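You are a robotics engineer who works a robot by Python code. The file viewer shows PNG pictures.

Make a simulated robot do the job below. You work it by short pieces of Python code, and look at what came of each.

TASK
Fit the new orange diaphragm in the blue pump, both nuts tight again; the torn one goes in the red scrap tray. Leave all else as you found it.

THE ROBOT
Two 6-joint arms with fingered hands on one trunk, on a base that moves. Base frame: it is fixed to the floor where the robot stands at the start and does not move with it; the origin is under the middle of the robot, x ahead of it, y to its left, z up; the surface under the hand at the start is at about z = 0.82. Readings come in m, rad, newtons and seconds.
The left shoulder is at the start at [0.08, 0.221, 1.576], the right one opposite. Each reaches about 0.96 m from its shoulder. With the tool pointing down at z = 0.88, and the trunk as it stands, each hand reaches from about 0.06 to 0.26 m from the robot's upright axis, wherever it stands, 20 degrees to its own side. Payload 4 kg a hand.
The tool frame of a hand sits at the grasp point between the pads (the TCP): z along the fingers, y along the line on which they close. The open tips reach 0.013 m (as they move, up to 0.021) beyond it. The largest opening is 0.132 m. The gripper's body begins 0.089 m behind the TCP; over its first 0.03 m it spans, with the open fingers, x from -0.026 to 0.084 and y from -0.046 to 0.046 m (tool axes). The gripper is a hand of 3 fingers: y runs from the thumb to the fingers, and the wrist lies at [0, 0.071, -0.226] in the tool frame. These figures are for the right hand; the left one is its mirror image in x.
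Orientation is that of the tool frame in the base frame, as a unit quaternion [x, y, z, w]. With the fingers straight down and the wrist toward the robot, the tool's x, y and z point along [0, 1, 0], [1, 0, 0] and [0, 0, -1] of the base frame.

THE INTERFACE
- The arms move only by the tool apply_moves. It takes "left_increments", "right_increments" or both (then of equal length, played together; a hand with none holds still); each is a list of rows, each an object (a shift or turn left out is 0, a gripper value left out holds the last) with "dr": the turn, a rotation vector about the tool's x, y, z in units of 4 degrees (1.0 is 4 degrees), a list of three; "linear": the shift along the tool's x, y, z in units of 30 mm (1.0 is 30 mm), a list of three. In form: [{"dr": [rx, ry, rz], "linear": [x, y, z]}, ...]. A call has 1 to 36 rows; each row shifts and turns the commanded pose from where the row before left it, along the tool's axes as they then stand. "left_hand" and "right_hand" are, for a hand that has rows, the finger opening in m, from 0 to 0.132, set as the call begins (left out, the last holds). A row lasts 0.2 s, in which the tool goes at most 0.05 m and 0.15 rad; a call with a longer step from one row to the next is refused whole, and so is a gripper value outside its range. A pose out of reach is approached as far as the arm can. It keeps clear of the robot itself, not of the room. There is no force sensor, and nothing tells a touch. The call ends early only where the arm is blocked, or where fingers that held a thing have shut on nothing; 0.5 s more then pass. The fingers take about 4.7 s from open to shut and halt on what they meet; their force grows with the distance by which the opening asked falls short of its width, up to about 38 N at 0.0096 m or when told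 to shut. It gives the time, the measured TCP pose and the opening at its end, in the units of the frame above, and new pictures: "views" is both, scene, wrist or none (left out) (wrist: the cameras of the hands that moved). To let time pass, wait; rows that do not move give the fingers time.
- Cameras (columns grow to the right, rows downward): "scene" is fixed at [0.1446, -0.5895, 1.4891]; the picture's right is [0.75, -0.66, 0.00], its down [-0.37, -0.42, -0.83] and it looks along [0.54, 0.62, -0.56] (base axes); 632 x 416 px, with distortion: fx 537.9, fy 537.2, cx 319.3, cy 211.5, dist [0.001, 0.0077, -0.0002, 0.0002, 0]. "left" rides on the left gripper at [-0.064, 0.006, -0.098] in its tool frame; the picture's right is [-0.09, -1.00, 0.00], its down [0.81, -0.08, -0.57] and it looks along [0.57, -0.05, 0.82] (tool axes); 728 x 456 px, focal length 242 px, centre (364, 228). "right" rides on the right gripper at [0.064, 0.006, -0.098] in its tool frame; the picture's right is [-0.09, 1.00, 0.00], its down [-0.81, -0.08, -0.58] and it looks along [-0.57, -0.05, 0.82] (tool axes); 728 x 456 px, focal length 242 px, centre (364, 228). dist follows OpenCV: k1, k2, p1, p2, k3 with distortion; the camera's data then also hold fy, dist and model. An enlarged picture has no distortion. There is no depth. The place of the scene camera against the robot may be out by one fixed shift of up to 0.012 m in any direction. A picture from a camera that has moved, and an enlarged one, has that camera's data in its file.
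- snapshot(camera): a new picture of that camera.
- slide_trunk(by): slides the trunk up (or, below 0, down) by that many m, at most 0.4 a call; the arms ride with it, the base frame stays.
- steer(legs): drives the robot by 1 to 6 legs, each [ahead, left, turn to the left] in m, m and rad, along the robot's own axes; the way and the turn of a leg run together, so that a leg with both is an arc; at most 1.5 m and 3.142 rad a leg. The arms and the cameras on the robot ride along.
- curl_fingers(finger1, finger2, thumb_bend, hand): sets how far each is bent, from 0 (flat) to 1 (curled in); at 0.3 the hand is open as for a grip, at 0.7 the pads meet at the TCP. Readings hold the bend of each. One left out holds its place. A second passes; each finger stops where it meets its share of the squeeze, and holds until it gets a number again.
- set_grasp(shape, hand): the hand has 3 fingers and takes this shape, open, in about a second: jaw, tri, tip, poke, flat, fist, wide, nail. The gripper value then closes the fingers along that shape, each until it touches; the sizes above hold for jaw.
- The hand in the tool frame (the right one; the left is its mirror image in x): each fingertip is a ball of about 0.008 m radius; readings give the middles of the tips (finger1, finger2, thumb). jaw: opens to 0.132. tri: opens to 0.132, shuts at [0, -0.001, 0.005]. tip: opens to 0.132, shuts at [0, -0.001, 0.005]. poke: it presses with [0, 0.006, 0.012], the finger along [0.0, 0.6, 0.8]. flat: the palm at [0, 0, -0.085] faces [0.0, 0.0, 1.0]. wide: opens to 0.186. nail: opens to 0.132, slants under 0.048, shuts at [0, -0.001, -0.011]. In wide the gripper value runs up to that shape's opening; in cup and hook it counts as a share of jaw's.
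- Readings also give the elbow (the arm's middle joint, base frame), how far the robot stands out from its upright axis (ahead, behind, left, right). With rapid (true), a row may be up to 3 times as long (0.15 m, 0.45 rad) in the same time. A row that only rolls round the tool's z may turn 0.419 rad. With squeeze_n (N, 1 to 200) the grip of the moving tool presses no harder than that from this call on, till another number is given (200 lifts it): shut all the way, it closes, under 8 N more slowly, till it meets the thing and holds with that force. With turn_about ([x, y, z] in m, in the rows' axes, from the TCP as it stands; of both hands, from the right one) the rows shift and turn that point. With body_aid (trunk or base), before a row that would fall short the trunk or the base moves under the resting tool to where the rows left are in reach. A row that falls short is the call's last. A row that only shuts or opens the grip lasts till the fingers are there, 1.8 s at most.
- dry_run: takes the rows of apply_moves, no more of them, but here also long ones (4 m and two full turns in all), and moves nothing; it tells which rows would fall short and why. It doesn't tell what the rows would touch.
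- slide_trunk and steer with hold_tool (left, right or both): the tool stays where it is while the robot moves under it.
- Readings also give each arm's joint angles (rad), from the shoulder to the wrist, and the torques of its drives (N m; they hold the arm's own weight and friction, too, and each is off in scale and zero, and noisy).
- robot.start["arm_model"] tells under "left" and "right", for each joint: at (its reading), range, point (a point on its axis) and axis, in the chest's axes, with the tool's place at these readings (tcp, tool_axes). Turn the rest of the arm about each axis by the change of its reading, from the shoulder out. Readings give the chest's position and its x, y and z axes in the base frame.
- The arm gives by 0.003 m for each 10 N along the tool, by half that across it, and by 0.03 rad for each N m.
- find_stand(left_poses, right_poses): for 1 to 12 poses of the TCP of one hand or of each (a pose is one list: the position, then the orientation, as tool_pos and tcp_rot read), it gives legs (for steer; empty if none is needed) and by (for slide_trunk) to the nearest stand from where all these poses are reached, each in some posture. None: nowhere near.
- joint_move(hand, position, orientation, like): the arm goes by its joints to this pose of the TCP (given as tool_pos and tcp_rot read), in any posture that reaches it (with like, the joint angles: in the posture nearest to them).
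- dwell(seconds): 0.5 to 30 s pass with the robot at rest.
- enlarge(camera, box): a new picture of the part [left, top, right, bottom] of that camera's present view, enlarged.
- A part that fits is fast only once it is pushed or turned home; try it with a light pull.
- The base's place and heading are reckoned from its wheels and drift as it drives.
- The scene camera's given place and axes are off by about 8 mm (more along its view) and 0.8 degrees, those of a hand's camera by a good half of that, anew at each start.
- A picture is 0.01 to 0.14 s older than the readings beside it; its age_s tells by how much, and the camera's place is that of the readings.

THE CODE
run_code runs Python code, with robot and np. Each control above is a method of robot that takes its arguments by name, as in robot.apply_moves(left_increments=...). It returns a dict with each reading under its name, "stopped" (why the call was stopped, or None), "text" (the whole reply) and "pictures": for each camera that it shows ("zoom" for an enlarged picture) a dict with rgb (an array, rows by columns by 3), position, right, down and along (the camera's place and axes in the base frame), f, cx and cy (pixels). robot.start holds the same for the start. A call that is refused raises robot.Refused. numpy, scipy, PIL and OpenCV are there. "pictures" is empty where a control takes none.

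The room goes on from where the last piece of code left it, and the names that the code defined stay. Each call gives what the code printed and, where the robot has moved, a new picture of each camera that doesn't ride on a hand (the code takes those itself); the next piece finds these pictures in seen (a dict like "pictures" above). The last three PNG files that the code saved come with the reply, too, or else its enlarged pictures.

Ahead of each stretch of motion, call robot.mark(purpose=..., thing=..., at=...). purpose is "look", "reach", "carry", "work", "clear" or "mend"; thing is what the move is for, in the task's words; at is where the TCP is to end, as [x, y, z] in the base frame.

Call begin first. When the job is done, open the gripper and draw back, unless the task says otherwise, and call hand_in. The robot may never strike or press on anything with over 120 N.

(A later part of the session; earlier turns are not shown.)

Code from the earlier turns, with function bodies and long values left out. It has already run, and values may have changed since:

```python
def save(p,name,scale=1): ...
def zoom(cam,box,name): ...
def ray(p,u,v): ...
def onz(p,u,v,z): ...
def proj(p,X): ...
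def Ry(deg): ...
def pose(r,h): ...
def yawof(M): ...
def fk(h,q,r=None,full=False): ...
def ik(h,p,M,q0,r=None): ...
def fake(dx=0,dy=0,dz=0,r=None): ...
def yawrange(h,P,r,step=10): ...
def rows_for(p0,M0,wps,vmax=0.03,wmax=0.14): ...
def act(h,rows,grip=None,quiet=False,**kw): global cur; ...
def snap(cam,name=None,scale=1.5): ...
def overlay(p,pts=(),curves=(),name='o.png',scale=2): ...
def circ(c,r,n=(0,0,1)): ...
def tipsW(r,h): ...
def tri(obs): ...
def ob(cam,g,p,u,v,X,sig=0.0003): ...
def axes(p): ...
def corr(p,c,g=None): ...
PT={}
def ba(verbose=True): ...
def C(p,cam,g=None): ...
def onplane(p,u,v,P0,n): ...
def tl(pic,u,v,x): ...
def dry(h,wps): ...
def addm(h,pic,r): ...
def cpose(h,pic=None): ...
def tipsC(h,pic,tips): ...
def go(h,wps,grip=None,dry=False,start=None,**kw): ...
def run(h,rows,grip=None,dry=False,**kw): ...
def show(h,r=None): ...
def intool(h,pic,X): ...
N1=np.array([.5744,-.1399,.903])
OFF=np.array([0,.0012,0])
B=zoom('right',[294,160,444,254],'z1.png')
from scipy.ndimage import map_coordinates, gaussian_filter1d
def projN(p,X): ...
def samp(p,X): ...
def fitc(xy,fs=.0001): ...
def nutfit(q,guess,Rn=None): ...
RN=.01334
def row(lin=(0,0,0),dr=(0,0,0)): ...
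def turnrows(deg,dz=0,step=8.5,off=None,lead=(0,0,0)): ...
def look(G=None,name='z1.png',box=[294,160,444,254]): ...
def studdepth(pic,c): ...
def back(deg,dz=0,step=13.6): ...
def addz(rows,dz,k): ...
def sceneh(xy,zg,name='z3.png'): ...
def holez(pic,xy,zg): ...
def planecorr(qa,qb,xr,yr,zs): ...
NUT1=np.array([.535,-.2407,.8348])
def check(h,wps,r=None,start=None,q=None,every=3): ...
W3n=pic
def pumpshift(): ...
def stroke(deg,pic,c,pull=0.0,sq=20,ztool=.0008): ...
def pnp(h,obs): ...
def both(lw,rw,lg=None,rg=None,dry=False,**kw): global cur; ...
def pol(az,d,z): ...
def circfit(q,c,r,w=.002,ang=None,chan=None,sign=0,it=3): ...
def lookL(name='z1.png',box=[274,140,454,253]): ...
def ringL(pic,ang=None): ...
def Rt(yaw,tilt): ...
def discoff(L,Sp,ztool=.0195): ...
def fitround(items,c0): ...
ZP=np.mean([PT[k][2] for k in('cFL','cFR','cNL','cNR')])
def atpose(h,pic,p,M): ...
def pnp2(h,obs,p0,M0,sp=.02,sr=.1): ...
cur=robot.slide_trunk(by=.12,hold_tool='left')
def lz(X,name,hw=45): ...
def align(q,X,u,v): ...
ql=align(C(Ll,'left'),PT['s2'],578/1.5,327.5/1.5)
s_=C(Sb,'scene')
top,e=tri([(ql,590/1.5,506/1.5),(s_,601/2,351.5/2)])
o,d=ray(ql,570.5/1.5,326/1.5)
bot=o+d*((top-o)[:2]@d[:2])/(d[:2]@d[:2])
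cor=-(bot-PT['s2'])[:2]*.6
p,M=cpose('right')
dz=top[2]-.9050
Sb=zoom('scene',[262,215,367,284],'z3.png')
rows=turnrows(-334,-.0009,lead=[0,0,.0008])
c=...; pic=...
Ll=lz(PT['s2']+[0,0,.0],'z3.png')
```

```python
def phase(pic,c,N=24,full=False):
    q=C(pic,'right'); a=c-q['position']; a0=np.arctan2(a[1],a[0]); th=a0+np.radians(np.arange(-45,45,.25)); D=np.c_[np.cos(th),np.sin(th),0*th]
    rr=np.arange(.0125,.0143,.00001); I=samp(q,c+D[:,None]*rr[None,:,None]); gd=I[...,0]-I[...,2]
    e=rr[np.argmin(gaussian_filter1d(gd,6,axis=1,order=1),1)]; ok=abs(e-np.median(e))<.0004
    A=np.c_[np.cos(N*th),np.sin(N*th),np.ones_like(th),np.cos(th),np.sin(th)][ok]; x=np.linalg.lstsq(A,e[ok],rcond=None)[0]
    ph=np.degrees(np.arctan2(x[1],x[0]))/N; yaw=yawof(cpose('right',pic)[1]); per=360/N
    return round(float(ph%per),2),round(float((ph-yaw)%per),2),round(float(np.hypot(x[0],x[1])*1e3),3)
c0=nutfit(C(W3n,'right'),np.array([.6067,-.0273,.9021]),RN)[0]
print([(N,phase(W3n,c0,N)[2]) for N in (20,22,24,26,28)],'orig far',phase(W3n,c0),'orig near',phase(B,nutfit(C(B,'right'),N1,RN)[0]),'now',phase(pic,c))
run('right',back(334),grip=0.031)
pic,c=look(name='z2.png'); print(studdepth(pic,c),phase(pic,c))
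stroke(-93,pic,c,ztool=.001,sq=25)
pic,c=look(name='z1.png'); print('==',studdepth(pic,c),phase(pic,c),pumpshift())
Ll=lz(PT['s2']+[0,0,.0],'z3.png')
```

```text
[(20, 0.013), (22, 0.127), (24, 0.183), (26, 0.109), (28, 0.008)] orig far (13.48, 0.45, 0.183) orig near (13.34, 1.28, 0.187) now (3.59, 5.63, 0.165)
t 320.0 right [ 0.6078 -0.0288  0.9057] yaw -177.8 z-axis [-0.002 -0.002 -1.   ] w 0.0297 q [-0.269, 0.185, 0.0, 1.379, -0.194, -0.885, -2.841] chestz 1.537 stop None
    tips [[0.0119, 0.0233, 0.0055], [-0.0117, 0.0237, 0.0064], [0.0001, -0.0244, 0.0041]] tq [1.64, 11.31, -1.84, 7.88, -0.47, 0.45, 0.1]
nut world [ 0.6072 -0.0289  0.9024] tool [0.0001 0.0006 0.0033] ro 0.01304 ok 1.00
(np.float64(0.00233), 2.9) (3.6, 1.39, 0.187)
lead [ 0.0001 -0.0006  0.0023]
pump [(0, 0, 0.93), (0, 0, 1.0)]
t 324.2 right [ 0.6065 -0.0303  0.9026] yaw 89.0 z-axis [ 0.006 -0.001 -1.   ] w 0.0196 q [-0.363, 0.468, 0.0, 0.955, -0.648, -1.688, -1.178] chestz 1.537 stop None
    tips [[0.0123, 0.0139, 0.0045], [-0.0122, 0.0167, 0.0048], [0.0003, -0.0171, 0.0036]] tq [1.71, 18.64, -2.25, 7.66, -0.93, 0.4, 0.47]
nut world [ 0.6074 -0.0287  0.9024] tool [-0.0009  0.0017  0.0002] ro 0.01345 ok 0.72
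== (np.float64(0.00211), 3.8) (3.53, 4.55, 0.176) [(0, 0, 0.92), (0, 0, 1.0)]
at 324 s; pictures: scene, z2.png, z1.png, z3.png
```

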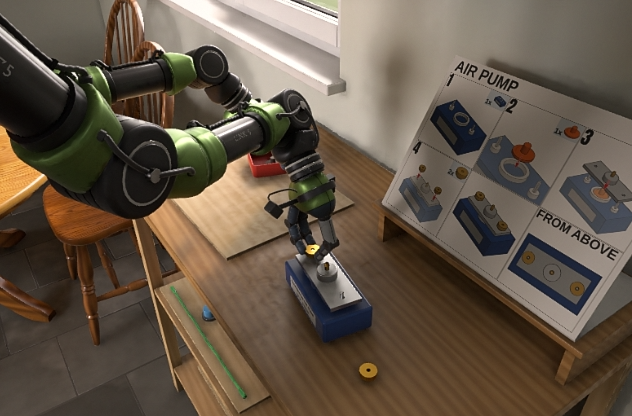

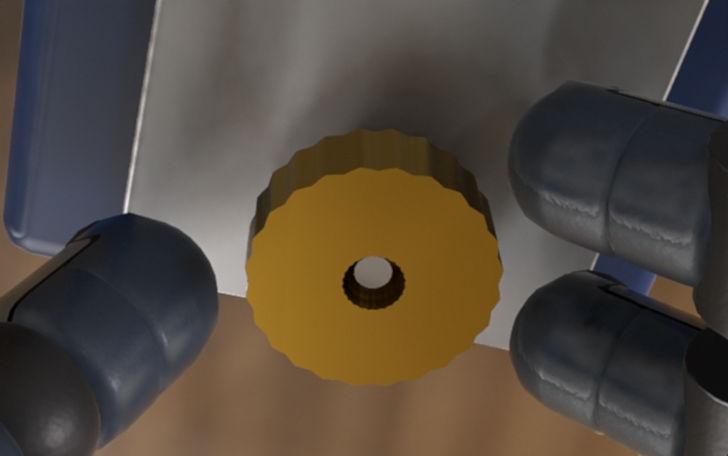

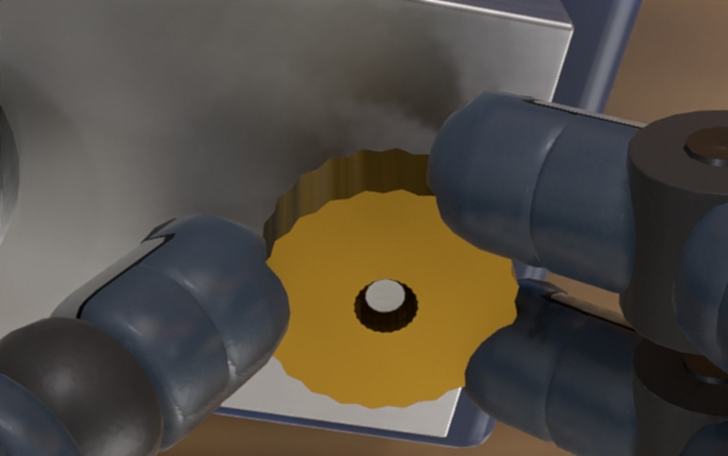

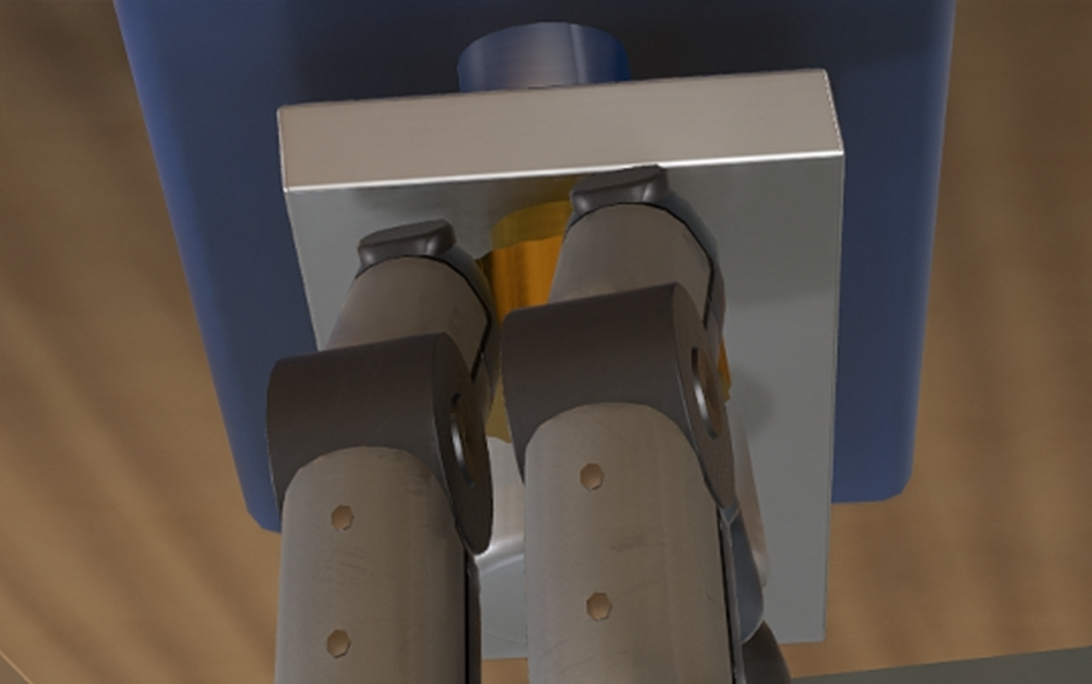

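```python
def tighten(maxn=8,step=8):
    global pic,c
    ph0=phase(pic,c)[0]; y0=yawof(cpose('right')[1]); tot=0
    for i in range(maxn):
        run('right',turnrows(-step,0),quiet=True)
        pic,c=look(name='z1.png'); ph=phase(pic,c); y=yawof(cpose('right')[1])
        dn=(ph0-ph[0]+3.5)%15-3.5; tot+=dn; ps=pumpshift()
        print(i,'hand %.1f nut %.1f tot %.1f'%(y0-y,dn,tot),ph,studdepth(pic,c),ps,cur['right_joint torques'][4:],cur['stopped'])
        ph0=ph[0]; y0=y
        if dn<1.5 or any(m>.8 and max(abs(a),abs(b))>2 for a,b,m in ps): break
tighten()
Sb=zoom('scene',[270,230,390,350],'z3.png')
```

```text
nut world [ 0.607  -0.0304  0.9023] tool [-0.001   0.0016  0.0006] ro 0.01340 ok 0.72
0 hand 7.9 nut 7.9 tot 7.9 (10.59, 4.53, 0.183) (np.float64(0.00208), 3.8) [(0, 0, 0.92), (0, 0, 1.0)] [-1.06, 0.26, 0.58] None
nut world [ 0.6069 -0.0277  0.9019] tool [-0.0008  0.0017  0.0005] ro 0.01341 ok 0.72
1 hand 7.9 nut 7.9 tot 15.8 (2.71, 4.55, 0.178) (np.float64(0.002), 3.8) [(0, 0, 0.92), (0, 0, 1.0)] [-1.66, 0.31, 0.66] None
nut world [ 0.6072 -0.0278  0.9022] tool [-0.0007  0.0016  0.0004] ro 0.01342 ok 0.72
2 hand 8.3 nut 8.0 tot 23.8 (9.75, 4.87, 0.159) (np.float64(0.00199), 3.7) [(0, -1, 0.93), (0, 0, 1.0)] [-1.65, 0.18, 0.68] None
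nut world [ 0.6067 -0.0285  0.9024] tool [-0.0008  0.0016  0.0004] ro 0.01342 ok 0.72
3 hand 7.7 nut 7.9 tot 31.7 (1.85, 4.71, 0.165) (np.float64(0.00201), 4.3) [(0, -1, 0.93), (0, 0, 1.0)] [-1.72, -0.16, 0.74] None
nut world [ 0.6069 -0.0286  0.9026] tool [-0.0008  0.0016  0.0002] ro 0.01344 ok 0.72
4 hand 8.1 nut 8.0 tot 39.6 (8.88, 4.82, 0.17) (np.float64(0.00196), 3.7) [(0, -1, 0.93), (0, 0, 1.0)] [-1.53, 0.15, 0.66] None
nut world [ 0.6064 -0.0285  0.9013] tool [-0.0008  0.0015  0.0002] ro 0.01344 ok 0.71
5 hand 7.8 nut 7.8 tot 47.4 (1.12, 4.91, 0.171) (np.float64(0.00197), 3.8) [(0, -1, 0.92), (0, 0, 1.0)] [-1.46, 0.11, 0.62] None
nut world [ 0.6073 -0.0274  0.9025] tool [-0.0008  0.0014  0.0005] ro 0.01341 ok 0.72
6 hand 7.7 nut 7.5 tot 54.9 (8.62, 5.16, 0.168) (np.float64(0.00195), 2.9) [(0, -1, 0.93), (0, 0, 1.0)] [-1.81, -0.62, 0.69] None
nut world [ 0.6073 -0.0286  0.9021] tool [-0.0009  0.0013  0.0003] ro 0.01343 ok 0.71
7 hand 8.3 nut 7.9 tot 62.8 (0.75, 5.53, 0.171) (np.float64(0.00192), 3.4) [(0, -1, 0.94), (0, 0, 1.0)] [-1.66, -0.47, 0.72] None
at 330 s; pictures: scene, z1.png, z3.png
```

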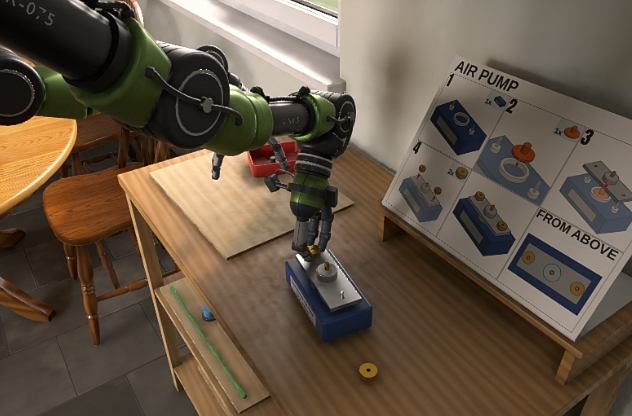

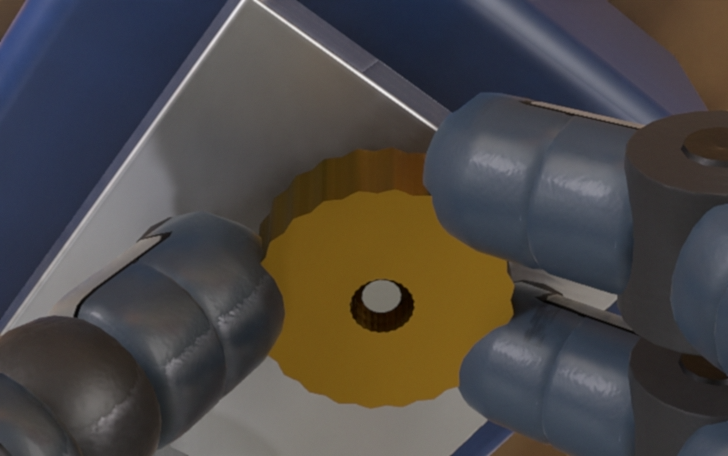

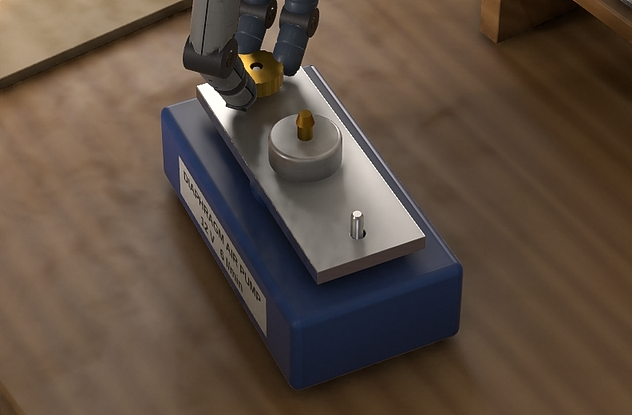

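```python
def tighten(maxn=8,step=8,sq=None):
    global pic,c
    ph0=phase(pic,c)[0]; y0=yawof(cpose('right')[1]); tot=0
    for i in range(maxn):
        run('right',turnrows(-step,0),quiet=True,**({'squeeze_n':sq,'grip':0.0} if sq and i==0 else {}))
        pic,c=look(name='z1.png'); ph=phase(pic,c); y=yawof(cpose('right')[1])
        dn=(ph0-ph[0]+3.5)%15-3.5; tot+=dn; ps=pumpshift()
        print(i,'hand %.1f nut %.1f tot %.1f'%(y0-y,dn,tot),ph,studdepth(pic,c),ps,cur['right_joint torques'],cur['right_grip_width'],cur['stopped'])
        ph0=ph[0]; y0=y
        if dn<2.5 or any(m>.8 and max(abs(a),abs(b))>3 for a,b,m in ps): break
tighten(5,sq=15)
Sb=zoom('scene',[270,230,390,350],'z3.png')
Ll=lz(PT['s2']+[0,0,.0],'z2.png')
```

```text
nut world [ 0.6061 -0.0287  0.9011] tool [-0.0008  0.001   0.0005] ro 0.01341 ok 0.73
0 hand 7.8 nut 7.2 tot 7.2 (8.5, 6.06, 0.17) (np.float64(0.00191), 3.2) [(0, -1, 0.94), (0, 0, 1.0)] [5.08, 18.96, -1.28, 5.69, -1.5, -0.26, 0.76] 0.0194 None
nut world [ 0.606  -0.0272  0.9018] tool [-0.0008  0.0009  0.0007] ro 0.01338 ok 0.74
1 hand 8.1 nut 7.5 tot 14.7 (1.04, 6.74, 0.178) (np.float64(0.00186), 3.2) [(0, -1, 0.94), (0, 0, 1.0)] [4.91, 18.62, -1.13, 4.57, -1.49, -0.62, 0.72] 0.0187 None
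nut world [ 0.6067 -0.0279  0.9016] tool [-0.0009  0.0008  0.0006] ro 0.01340 ok 0.75
2 hand 7.9 nut 6.1 tot 20.8 (9.96, 8.58, 0.174) (np.float64(0.00182), 3.5) [(0, -1, 0.94), (0, 0, 1.0)] [5.71, 17.89, -2.14, 5.88, -1.63, -0.5, 0.83] 0.0186 None
nut world [ 0.6084 -0.0269  0.902 ] tool [-0.0009  0.0008  0.0009] ro 0.01336 ok 0.74
3 hand 7.9 nut 5.0 tot 25.8 (5.0, 11.55, 0.177) (np.float64(0.00187), 3.6) [(0, -1, 0.94), (0, 0, 1.0)] [5.54, 17.38, -1.47, 6.06, -1.59, -0.87, 0.81] 0.0182 None
nut world [ 0.606  -0.0278  0.9032] tool [0.0002 0.0007 0.0009] ro 0.01336 ok 0.74
4 hand 8.0 nut 2.5 tot 28.3 (2.47, 2.01, 0.192) (np.float64(0.00183), 5.4) [(0, -1, 0.94), (0, 0, 1.0)] [4.0, 17.46, -2.29, 5.55, -1.16, -0.75, 0.73] 0.0178 None
at 334 s; pictures: scene, z1.png, z3.png, z2.png
```

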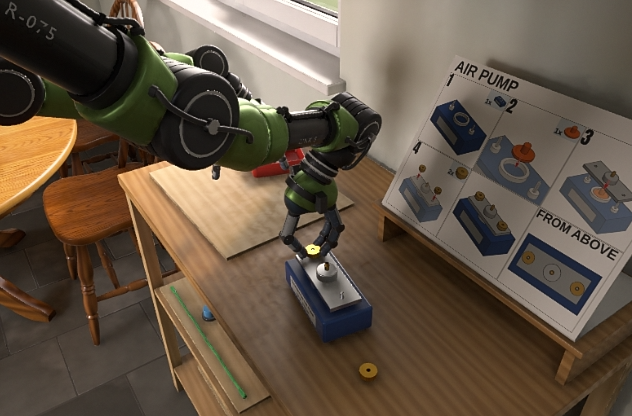

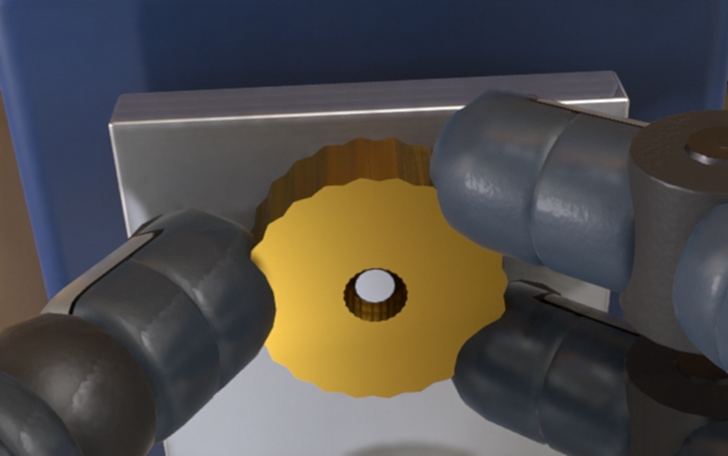

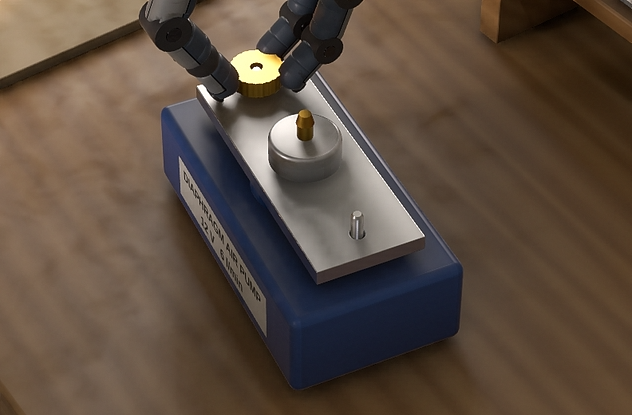

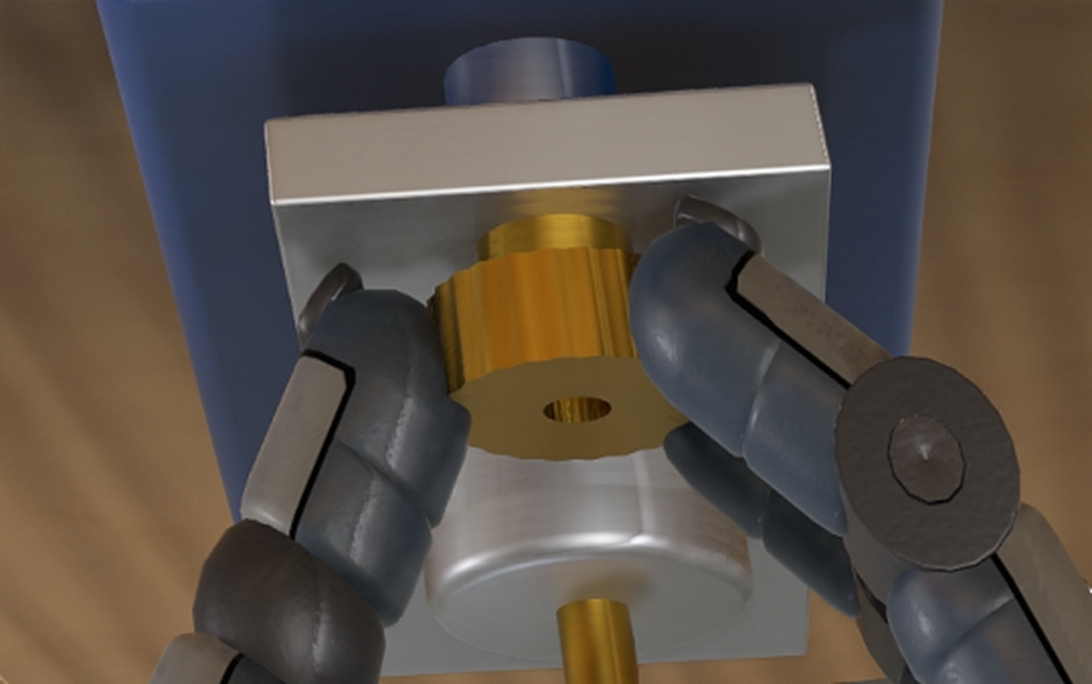

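```python
robot.mark(purpose='clear',thing='far nut',at=[.607,-.028,.943])
run('right',[row(),row([0,0,-.001])],grip=0.033)
pic,c=look(name='z2.png'); FARPH=phase(pic,c); print(studdepth(pic,c),FARPH)
cur=robot.slide_trunk(by=.04); show('right')
Y=Ry(116)
robot.mark(purpose='reach',thing='near nut',at=NUT1.tolist())
w=[([.612,-.06,.943],Ry(17),.03),([.603,-.14,.94],Ry(49),.03),([.555,-.225,.92],Ry(90),.03),(NUT1+[.002,0,.05],Ry(110),.02),(NUT1+[0,0,.024]-Y@OFF,Y,.014)]
check('right',w); go('right',w)
pic,c=look(NUT1,'z1.png',[284,140,444,240])
Sb=zoom('scene',[270,230,430,390],'z3.png')
```

```text
t 335.9 right [ 0.607  -0.0295  0.9039] yaw -14.9 z-axis [ 0.003  0.    -1.   ] w 0.0334 q [-0.178, 0.656, 0.0, 0.639, 0.295, -1.923, 0.449] chestz 1.5366 stop None
    tips [[0.0115, 0.0241, 0.0043], [-0.0117, 0.0247, 0.0057], [-0.0001, -0.0252, 0.003]] tq [1.04, 18.03, -1.39, 6.01, -0.09, -0.57, 0.16]
nut world [ 0.6074 -0.028   0.9028] tool [ 0.0015 -0.0001  0.0011] ro 0.01332 ok 1.00
(np.float64(0.00194), 4.8) (3.3, 3.16, 0.19)
t 337.1 right [ 0.6072 -0.0284  0.9433] yaw -14.8 z-axis [ 0.002  0.001 -1.   ] w 0.0334 q [-0.176, 0.658, 0.0, 0.635, 0.295, -1.923, 0.449] chestz 1.5742 stop None
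    tips [[0.0115, 0.0241, 0.0043], [-0.0117, 0.0247, 0.0057], [-0.0001, -0.0252, 0.003]] tq [1.24, 17.28, -1.59, 5.96, -0.12, -0.58, 0.08]
rows 19 min [-0.19  0.11  0.    0.51 -0.7  -1.95 -1.82] max [ 0.07  0.72  0.    1.29  0.2  -1.05  0.31] err 0.0000 j6 worst row 6 elbow worst row 3
t 341.5 right [ 0.5341 -0.2429  0.8595] yaw 116.0 z-axis [-0.003 -0.002 -1.   ] w 0.0334 q [0.075, 0.105, 0.0, 1.223, -0.696, -1.049, -1.826] chestz 1.5757 stop None
    tips [[0.0115, 0.0241, 0.0043], [-0.0117, 0.0247, 0.0057], [-0.0001, -0.0252, 0.003]] tq [0.45, 9.11, -1.83, 6.45, -0.92, -0.02, 0.07]
nut world [ 0.5345 -0.2403  0.8354] tool [-0.0016  0.0021  0.0241] ro 0.01340 ok 1.00
at 342 s; pictures: scene, z2.png, z1.png, z3.png
```

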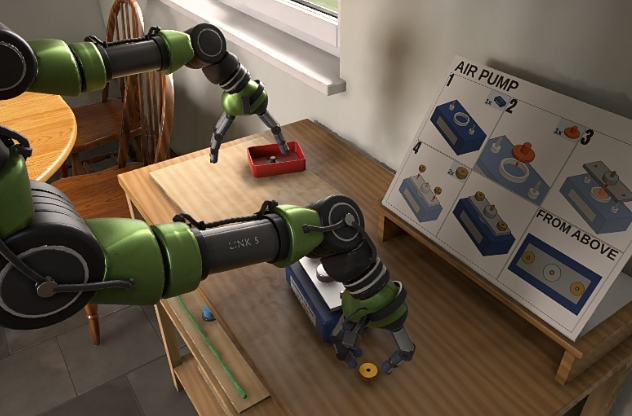

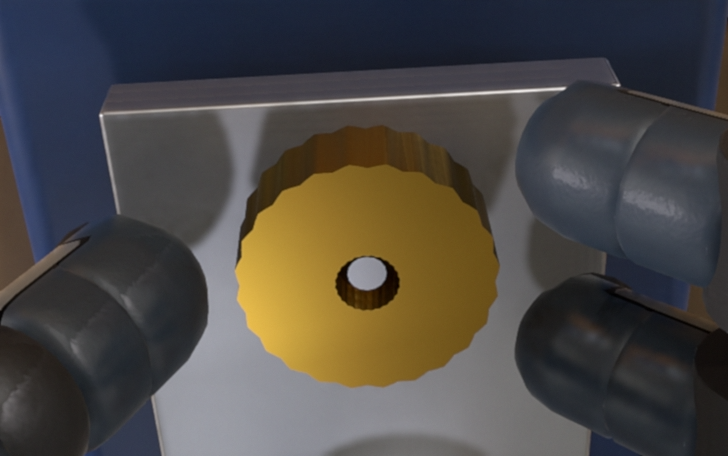

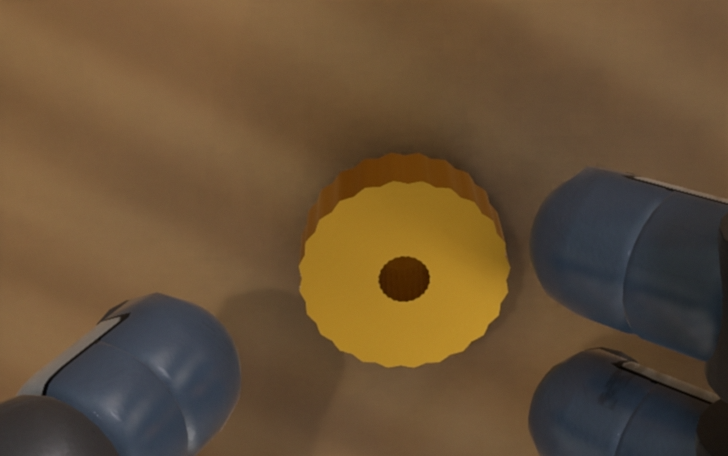

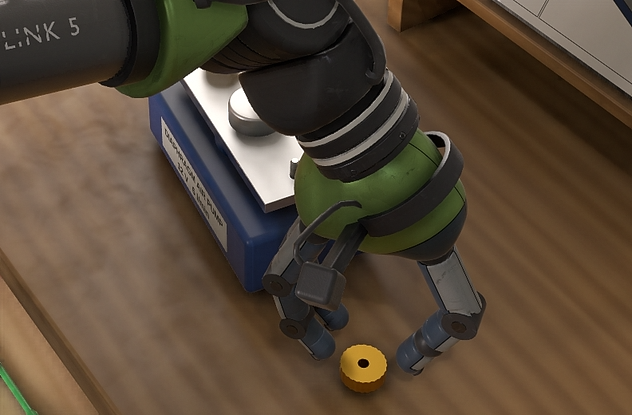

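```python
t=intool('right',pic,c); d=t-OFF-[0,0,.001]
run('right',[row([d[0]/2,d[1]/2,.007])]*2+[row([0,0,(d[2]-.014)/2])]*2)
pic,c=look(NUT1,'z2.png')
t=intool('right',pic,c); lead=t-OFF-[0,0,.0005]; print(lead); assert np.linalg.norm(lead)<.004
run('right',[row(lead),row(),row(),row()],grip=0.0,squeeze_n=15)
pic,c=look(NUT1,'z1.png'); t=intool('right',pic,c)
assert .016<cur['right_grip_width']<.024 and np.linalg.norm(t-OFF)<.003
robot.mark(purpose='carry',thing='near nut',at=[.575,-.139,.906])
p,M=cpose('right'); Y=Ry(172); T=np.r_[PT['s1'][:2],.918]-Y@np.r_[t[:2],0]
w=[(p+[0,0,.012],M,.006),([.538,-.232,.895],Ry(130),.02),([.558,-.185,.93],Ry(152),.022),(T+[0,-.003,.010],Ry(170),.016),(T,Y,.005)]
check('right',w); go('right',w)
pic,c=look(None,'z1.png')
Ll=lz(PT['s1']+[0,0,.004],'z2.png',40)
Sb=zoom('scene',[290,255,395,324],'a.jpg'); save(Sb,'z3.png',2)
```

```text
t 342.8 right [ 0.5356 -0.2406  0.8366] yaw 116.0 z-axis [-0.002 -0.001 -1.   ] w 0.0334 q [0.07, 0.133, 0.0, 1.117, -0.728, -0.993, -1.763] chestz 1.5757 stop None
    tips [[0.0115, 0.0241, 0.0043], [-0.0117, 0.0247, 0.0057], [-0.0001, -0.0252, 0.003]] tq [1.35, 9.55, -1.21, 6.56, -0.86, 0.09, 0.28]
nut world [ 0.5352 -0.2397  0.8341] tool [-0.0001  0.001   0.0025] ro 0.01325 ok 1.00
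[-0.0001 -0.0002  0.002 ]
t 344.2 right [ 0.536  -0.2428  0.8345] yaw 116.0 z-axis [-0.003 -0.    -1.   ] w 0.0194 q [0.07, 0.136, 0.0, 1.107, -0.731, -0.986, -1.758] chestz 1.5757 stop None
    tips [[0.0123, 0.0177, 0.0051], [-0.0125, 0.0186, 0.005], [0.0002, -0.0159, 0.0033]] tq [1.3, 9.41, -2.02, 6.26, -0.89, 0.03, 0.13]
nut world [ 0.5342 -0.2411  0.8349] tool [ 0.0009  0.0023 -0.0004] ro 0.01335 ok 0.75
rows 14 min [-0.05  0.04  0.    1.11 -0.73 -1.01 -2.88] max [ 0.07  0.14  0.    1.51 -0.17 -0.82 -1.77] err 0.0000 j6 worst row 2 elbow worst row 1
t 347.5 right [ 0.5767 -0.1385  0.9172] yaw 171.8 z-axis [ 0.004 -0.    -1.   ] w 0.0188 q [-0.058, 0.059, 0.0, 1.456, -0.178, -0.827, -2.868] chestz 1.5757 stop None
    tips [[0.0123, 0.0177, 0.0051], [-0.0125, 0.0186, 0.005], [-0.0002, -0.0172, 0.004]] tq [1.38, 8.82, -2.37, 6.86, -0.48, 0.46, 0.05]
nut world [ 0.5746 -0.1385  0.9165] tool [0.0003 0.0021 0.0007] ro 0.01338 ok 0.72
at 347 s; pictures: scene, z1.png, z2.png, z3.png
```

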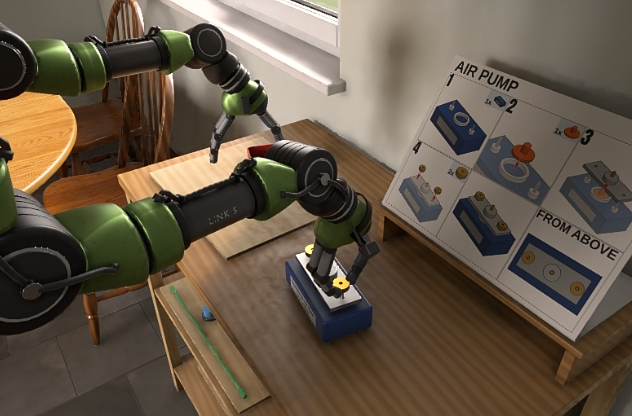

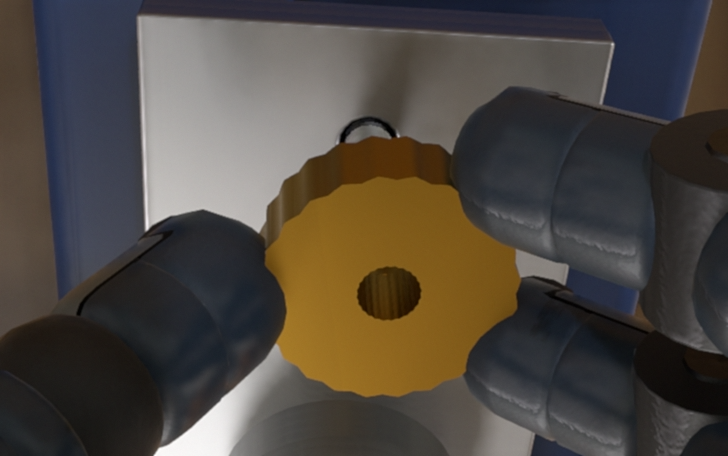

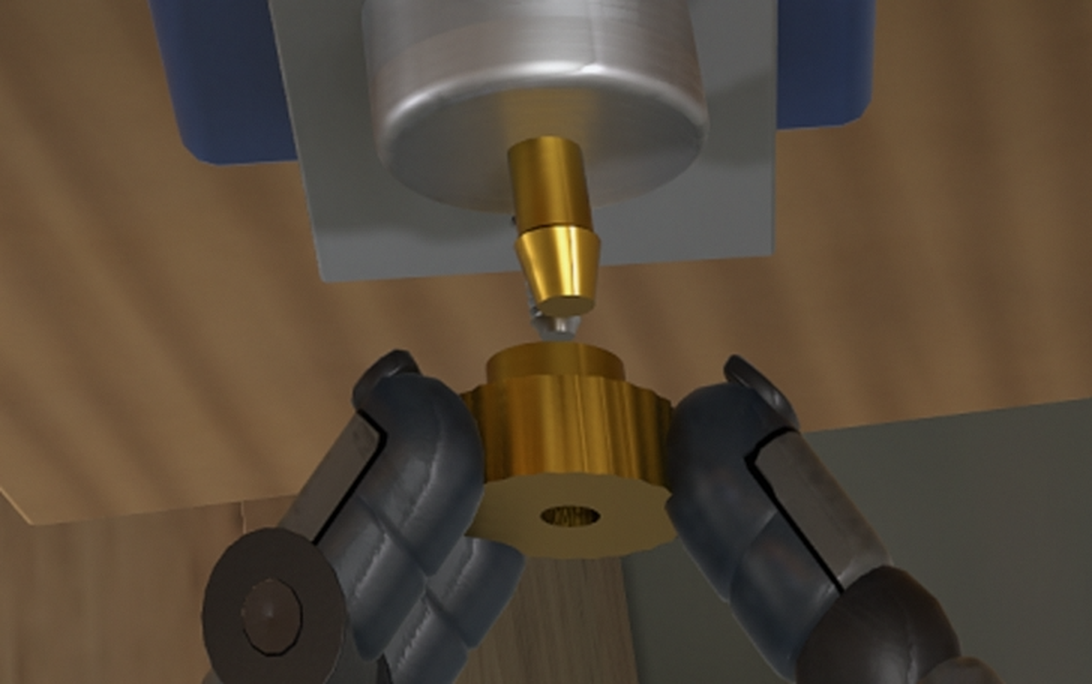

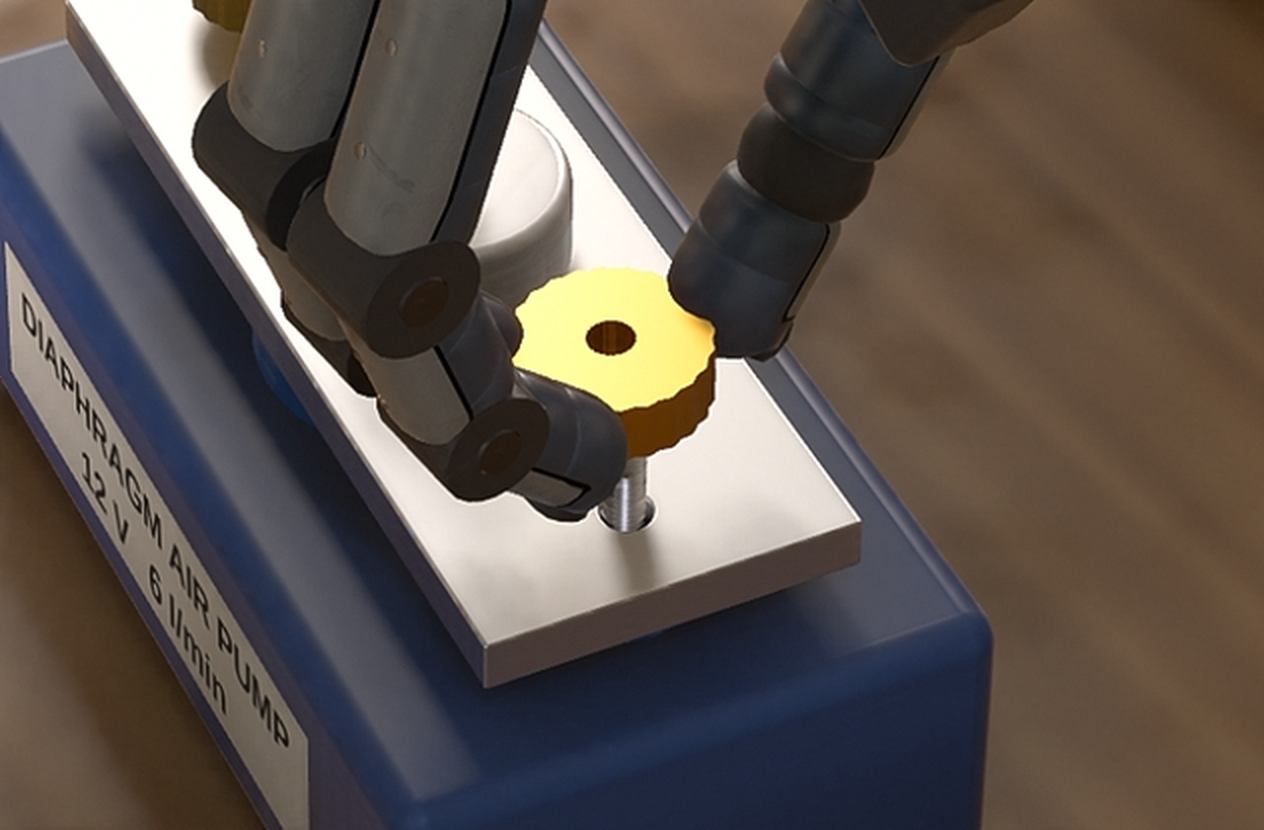

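```python
s_=C(Sb,'scene'); print('stud foot/top in scene',proj(s_,PT['h1'])*2,proj(s_,PT['s1'])*2)
ql=align(C(Ll,'left'),PT['s1'],557/1.5,338/1.5)
top,e=tri([(ql,570.5/1.5,516/1.5),(s_,610.5/2,338/2)]); print('top',top-PT['s1'],e)
o,d=ray(ql,555/1.5,363/1.5); bot=o+d*((top-o)[:2]@d[:2])/(d[:2]@d[:2]); print('bottom',bot-PT['s1'])
qr=C(pic,'right'); print('right cam',c-PT['s1'],'stud foot near edge',onz(qr,368,123,ZP)-PT['h1'],'hole edge',onz(qr,368,116,ZP)-PT['h1'],'corners',onz(qr,137,14,ZP)-PT['cFR'],onz(qr,613,42,ZP)-PT['cNR'])
print('scene corners',onz(s_,861/2,520/2,ZP)-PT['cFR'],onz(s_,484/2,646/2,ZP)-PT['cNR'])
```

```text
stud foot/top in scene [624.5466 510.0777] [626.4385 444.309 ]
top [-0.0007  0.0027  0.0176] [0.0002, 0.0002]
bottom [0.     0.0025 0.0032]
right cam [0.0012 0.0008 0.0166] stud foot near edge [ 0.0015 -0.0053  0.    ] hole edge [ 0.0013 -0.0062  0.    ] corners [ 0.0016 -0.0024  0.0001] [ 0.0026 -0.0024 -0.    ]
scene corners [-0.0001 -0.0002  0.0001] [-0.0002 -0.0001 -0.    ]
at 347 s; pictures: none, as the robot has not moved
```

```python
p,M=cpose('right')
run('right',[row(M.T@[.0001,-.0026,-.0005]),row(M.T@[0,0,-.001]),row(M.T@[0,0,-.001])])
pic,c=look(None,'z1.png')
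Ll2=lz(PT['s1']+[0,0,.004],'z2.png',40)
Sb=zoom('scene',[290,255,395,324],'a.jpg'); save(Sb,'z3.png',2)
```

```text
t 348.3 right [ 0.5749 -0.1398  0.9165] yaw 171.9 z-axis [ 0.004 -0.002 -1.   ] w 0.0188 q [-0.052, 0.059, 0.0, 1.449, -0.175, -0.819, -2.873] chestz 1.5757 stop None
    tips [[0.0123, 0.0177, 0.0051], [-0.0125, 0.0186, 0.005], [-0.0002, -0.0172, 0.004]] tq [1.83, 8.08, -1.79, 7.25, -0.57, 0.51, 0.21]
nut world [ 0.5728 -0.1397  0.9156] tool [0.0002 0.0021 0.0009] ro 0.01336 ok 0.73
at 348 s; pictures: scene, z1.png, z2.png, z3.png
```

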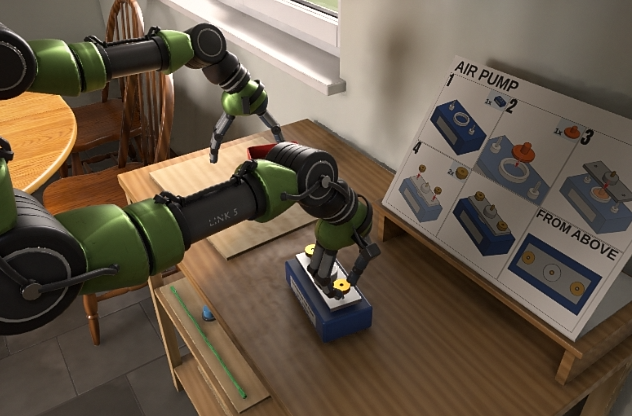

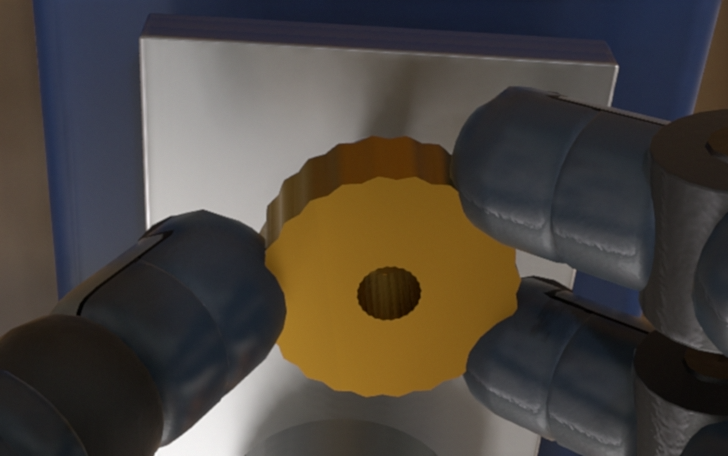

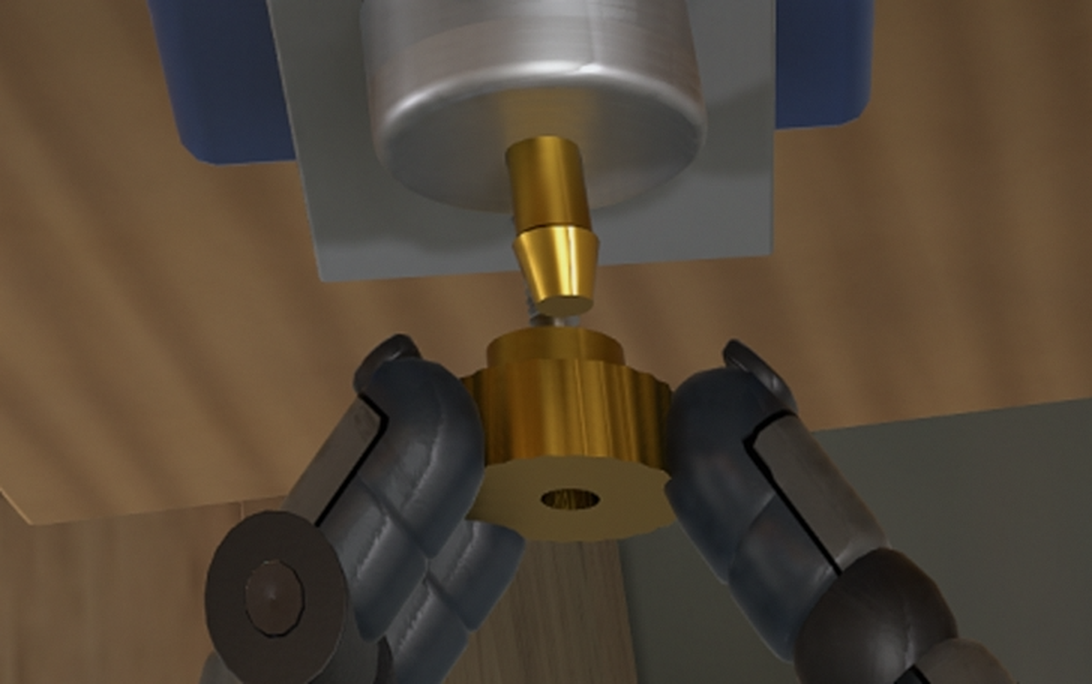

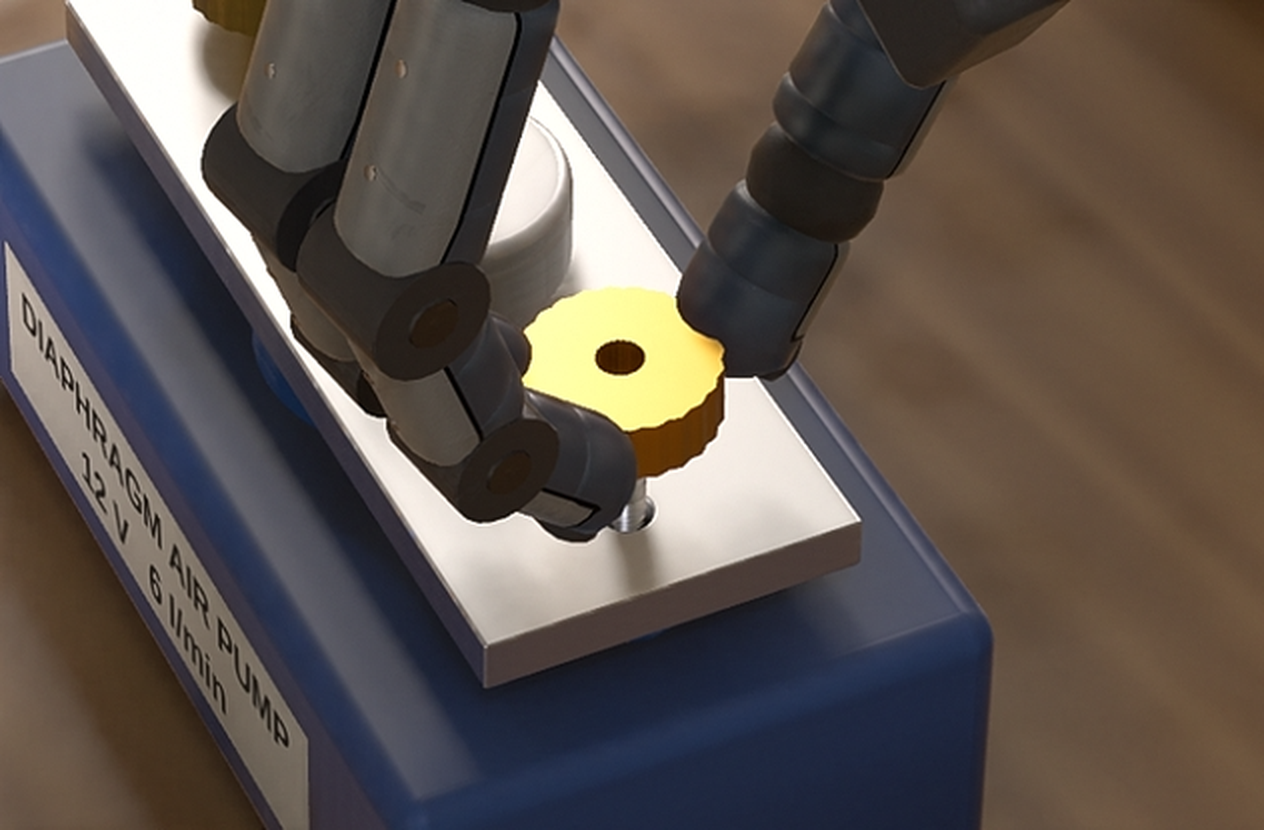

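```python
ql=align(C(Ll2,'left'),PT['s1'],556/1.5,338/1.5); s_=C(Sb,'scene')
top,e=tri([(ql,570.5/1.5,499/1.5),(s_,620/2,357/2)]); print('top',top-PT['s1'],e)
o,d=ray(ql,555.5/1.5,347/1.5); bot=o+d*((top-o)[:2]@d[:2])/(d[:2]@d[:2]); print('bottom',bot-PT['s1'])
cor=-(bot-PT['s1'])[:2]*.7; assert np.linalg.norm(cor)<.0012
p,M=cpose('right'); dz=top[2]-.9050
run('right',[row(M.T@np.r_[cor,-.0005])]+[row(M.T@[0,0,-(dz-.0005)/5])]*5)
pic,c=look(None,'z2.png'); sd=studdepth(pic,c); print(sd,phase(pic,c))
assert abs(sd[0]-.0059)<.0005 and sd[1]>.5
robot.mark(purpose='work',thing='near nut (screw tight)',at=[0.575,-0.139,0.902])
rows=turnrows(-326,-.0009,lead=[0,0,.0008])
run('right',rows[:3],squeeze_n=20,quiet=True); run('right',rows[3:])
pic,c=look(None,'z1.png'); print(studdepth(pic,c),phase(pic,c),pumpshift())
Sb=zoom('scene',[290,255,395,324],'z3.png')
```

```text
top [-0.0007  0.0008  0.0155] [0.0001, 0.0001]
bottom [-0.      0.0006  0.0011]
t 349.9 right [ 0.5757 -0.1395  0.9066] yaw 171.8 z-axis [ 0.005 -0.002 -1.   ] w 0.0189 q [-0.051, 0.066, 0.0, 1.41, -0.178, -0.789, -2.868] chestz 1.5756 stop None
    tips [[0.0115, 0.0172, 0.0054], [-0.0125, 0.0174, 0.0055], [-0.0002, -0.0172, 0.004]] tq [1.68, 7.58, -2.05, 6.54, -0.68, 0.39, 0.1]
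nut world [ 0.574  -0.1392  0.9059] tool [0.     0.0017 0.0007] ro 0.01339 ok 0.77
(np.float64(0.00587), 1.1) (7.19, 0.38, 0.188)
t 358.9 right [ 0.5755 -0.1401  0.9051] yaw -154.2 z-axis [ 0.006  0.004 -1.   ] w 0.0194 q [0.051, 0.084, 0.0, 1.386, 0.421, -0.871, 2.468] chestz 1.5755 stop None
    tips [[0.0125, 0.0167, 0.0037], [-0.0125, 0.0174, 0.0055], [0.0004, -0.017, 0.0042]] tq [1.87, 7.45, -2.0, 7.25, -0.7, 0.38, 0.06]
nut world [ 0.5743 -0.1404  0.9047] tool [-0.0003  0.0012  0.0004] ro 0.01342 ok 0.73
(np.float64(0.00504), 1.5) (11.82, 1.06, 0.19) [(0, -1, 0.93), (0, 0, 1.0)]
at 359 s; pictures: scene, z2.png, z1.png, z3.png
```

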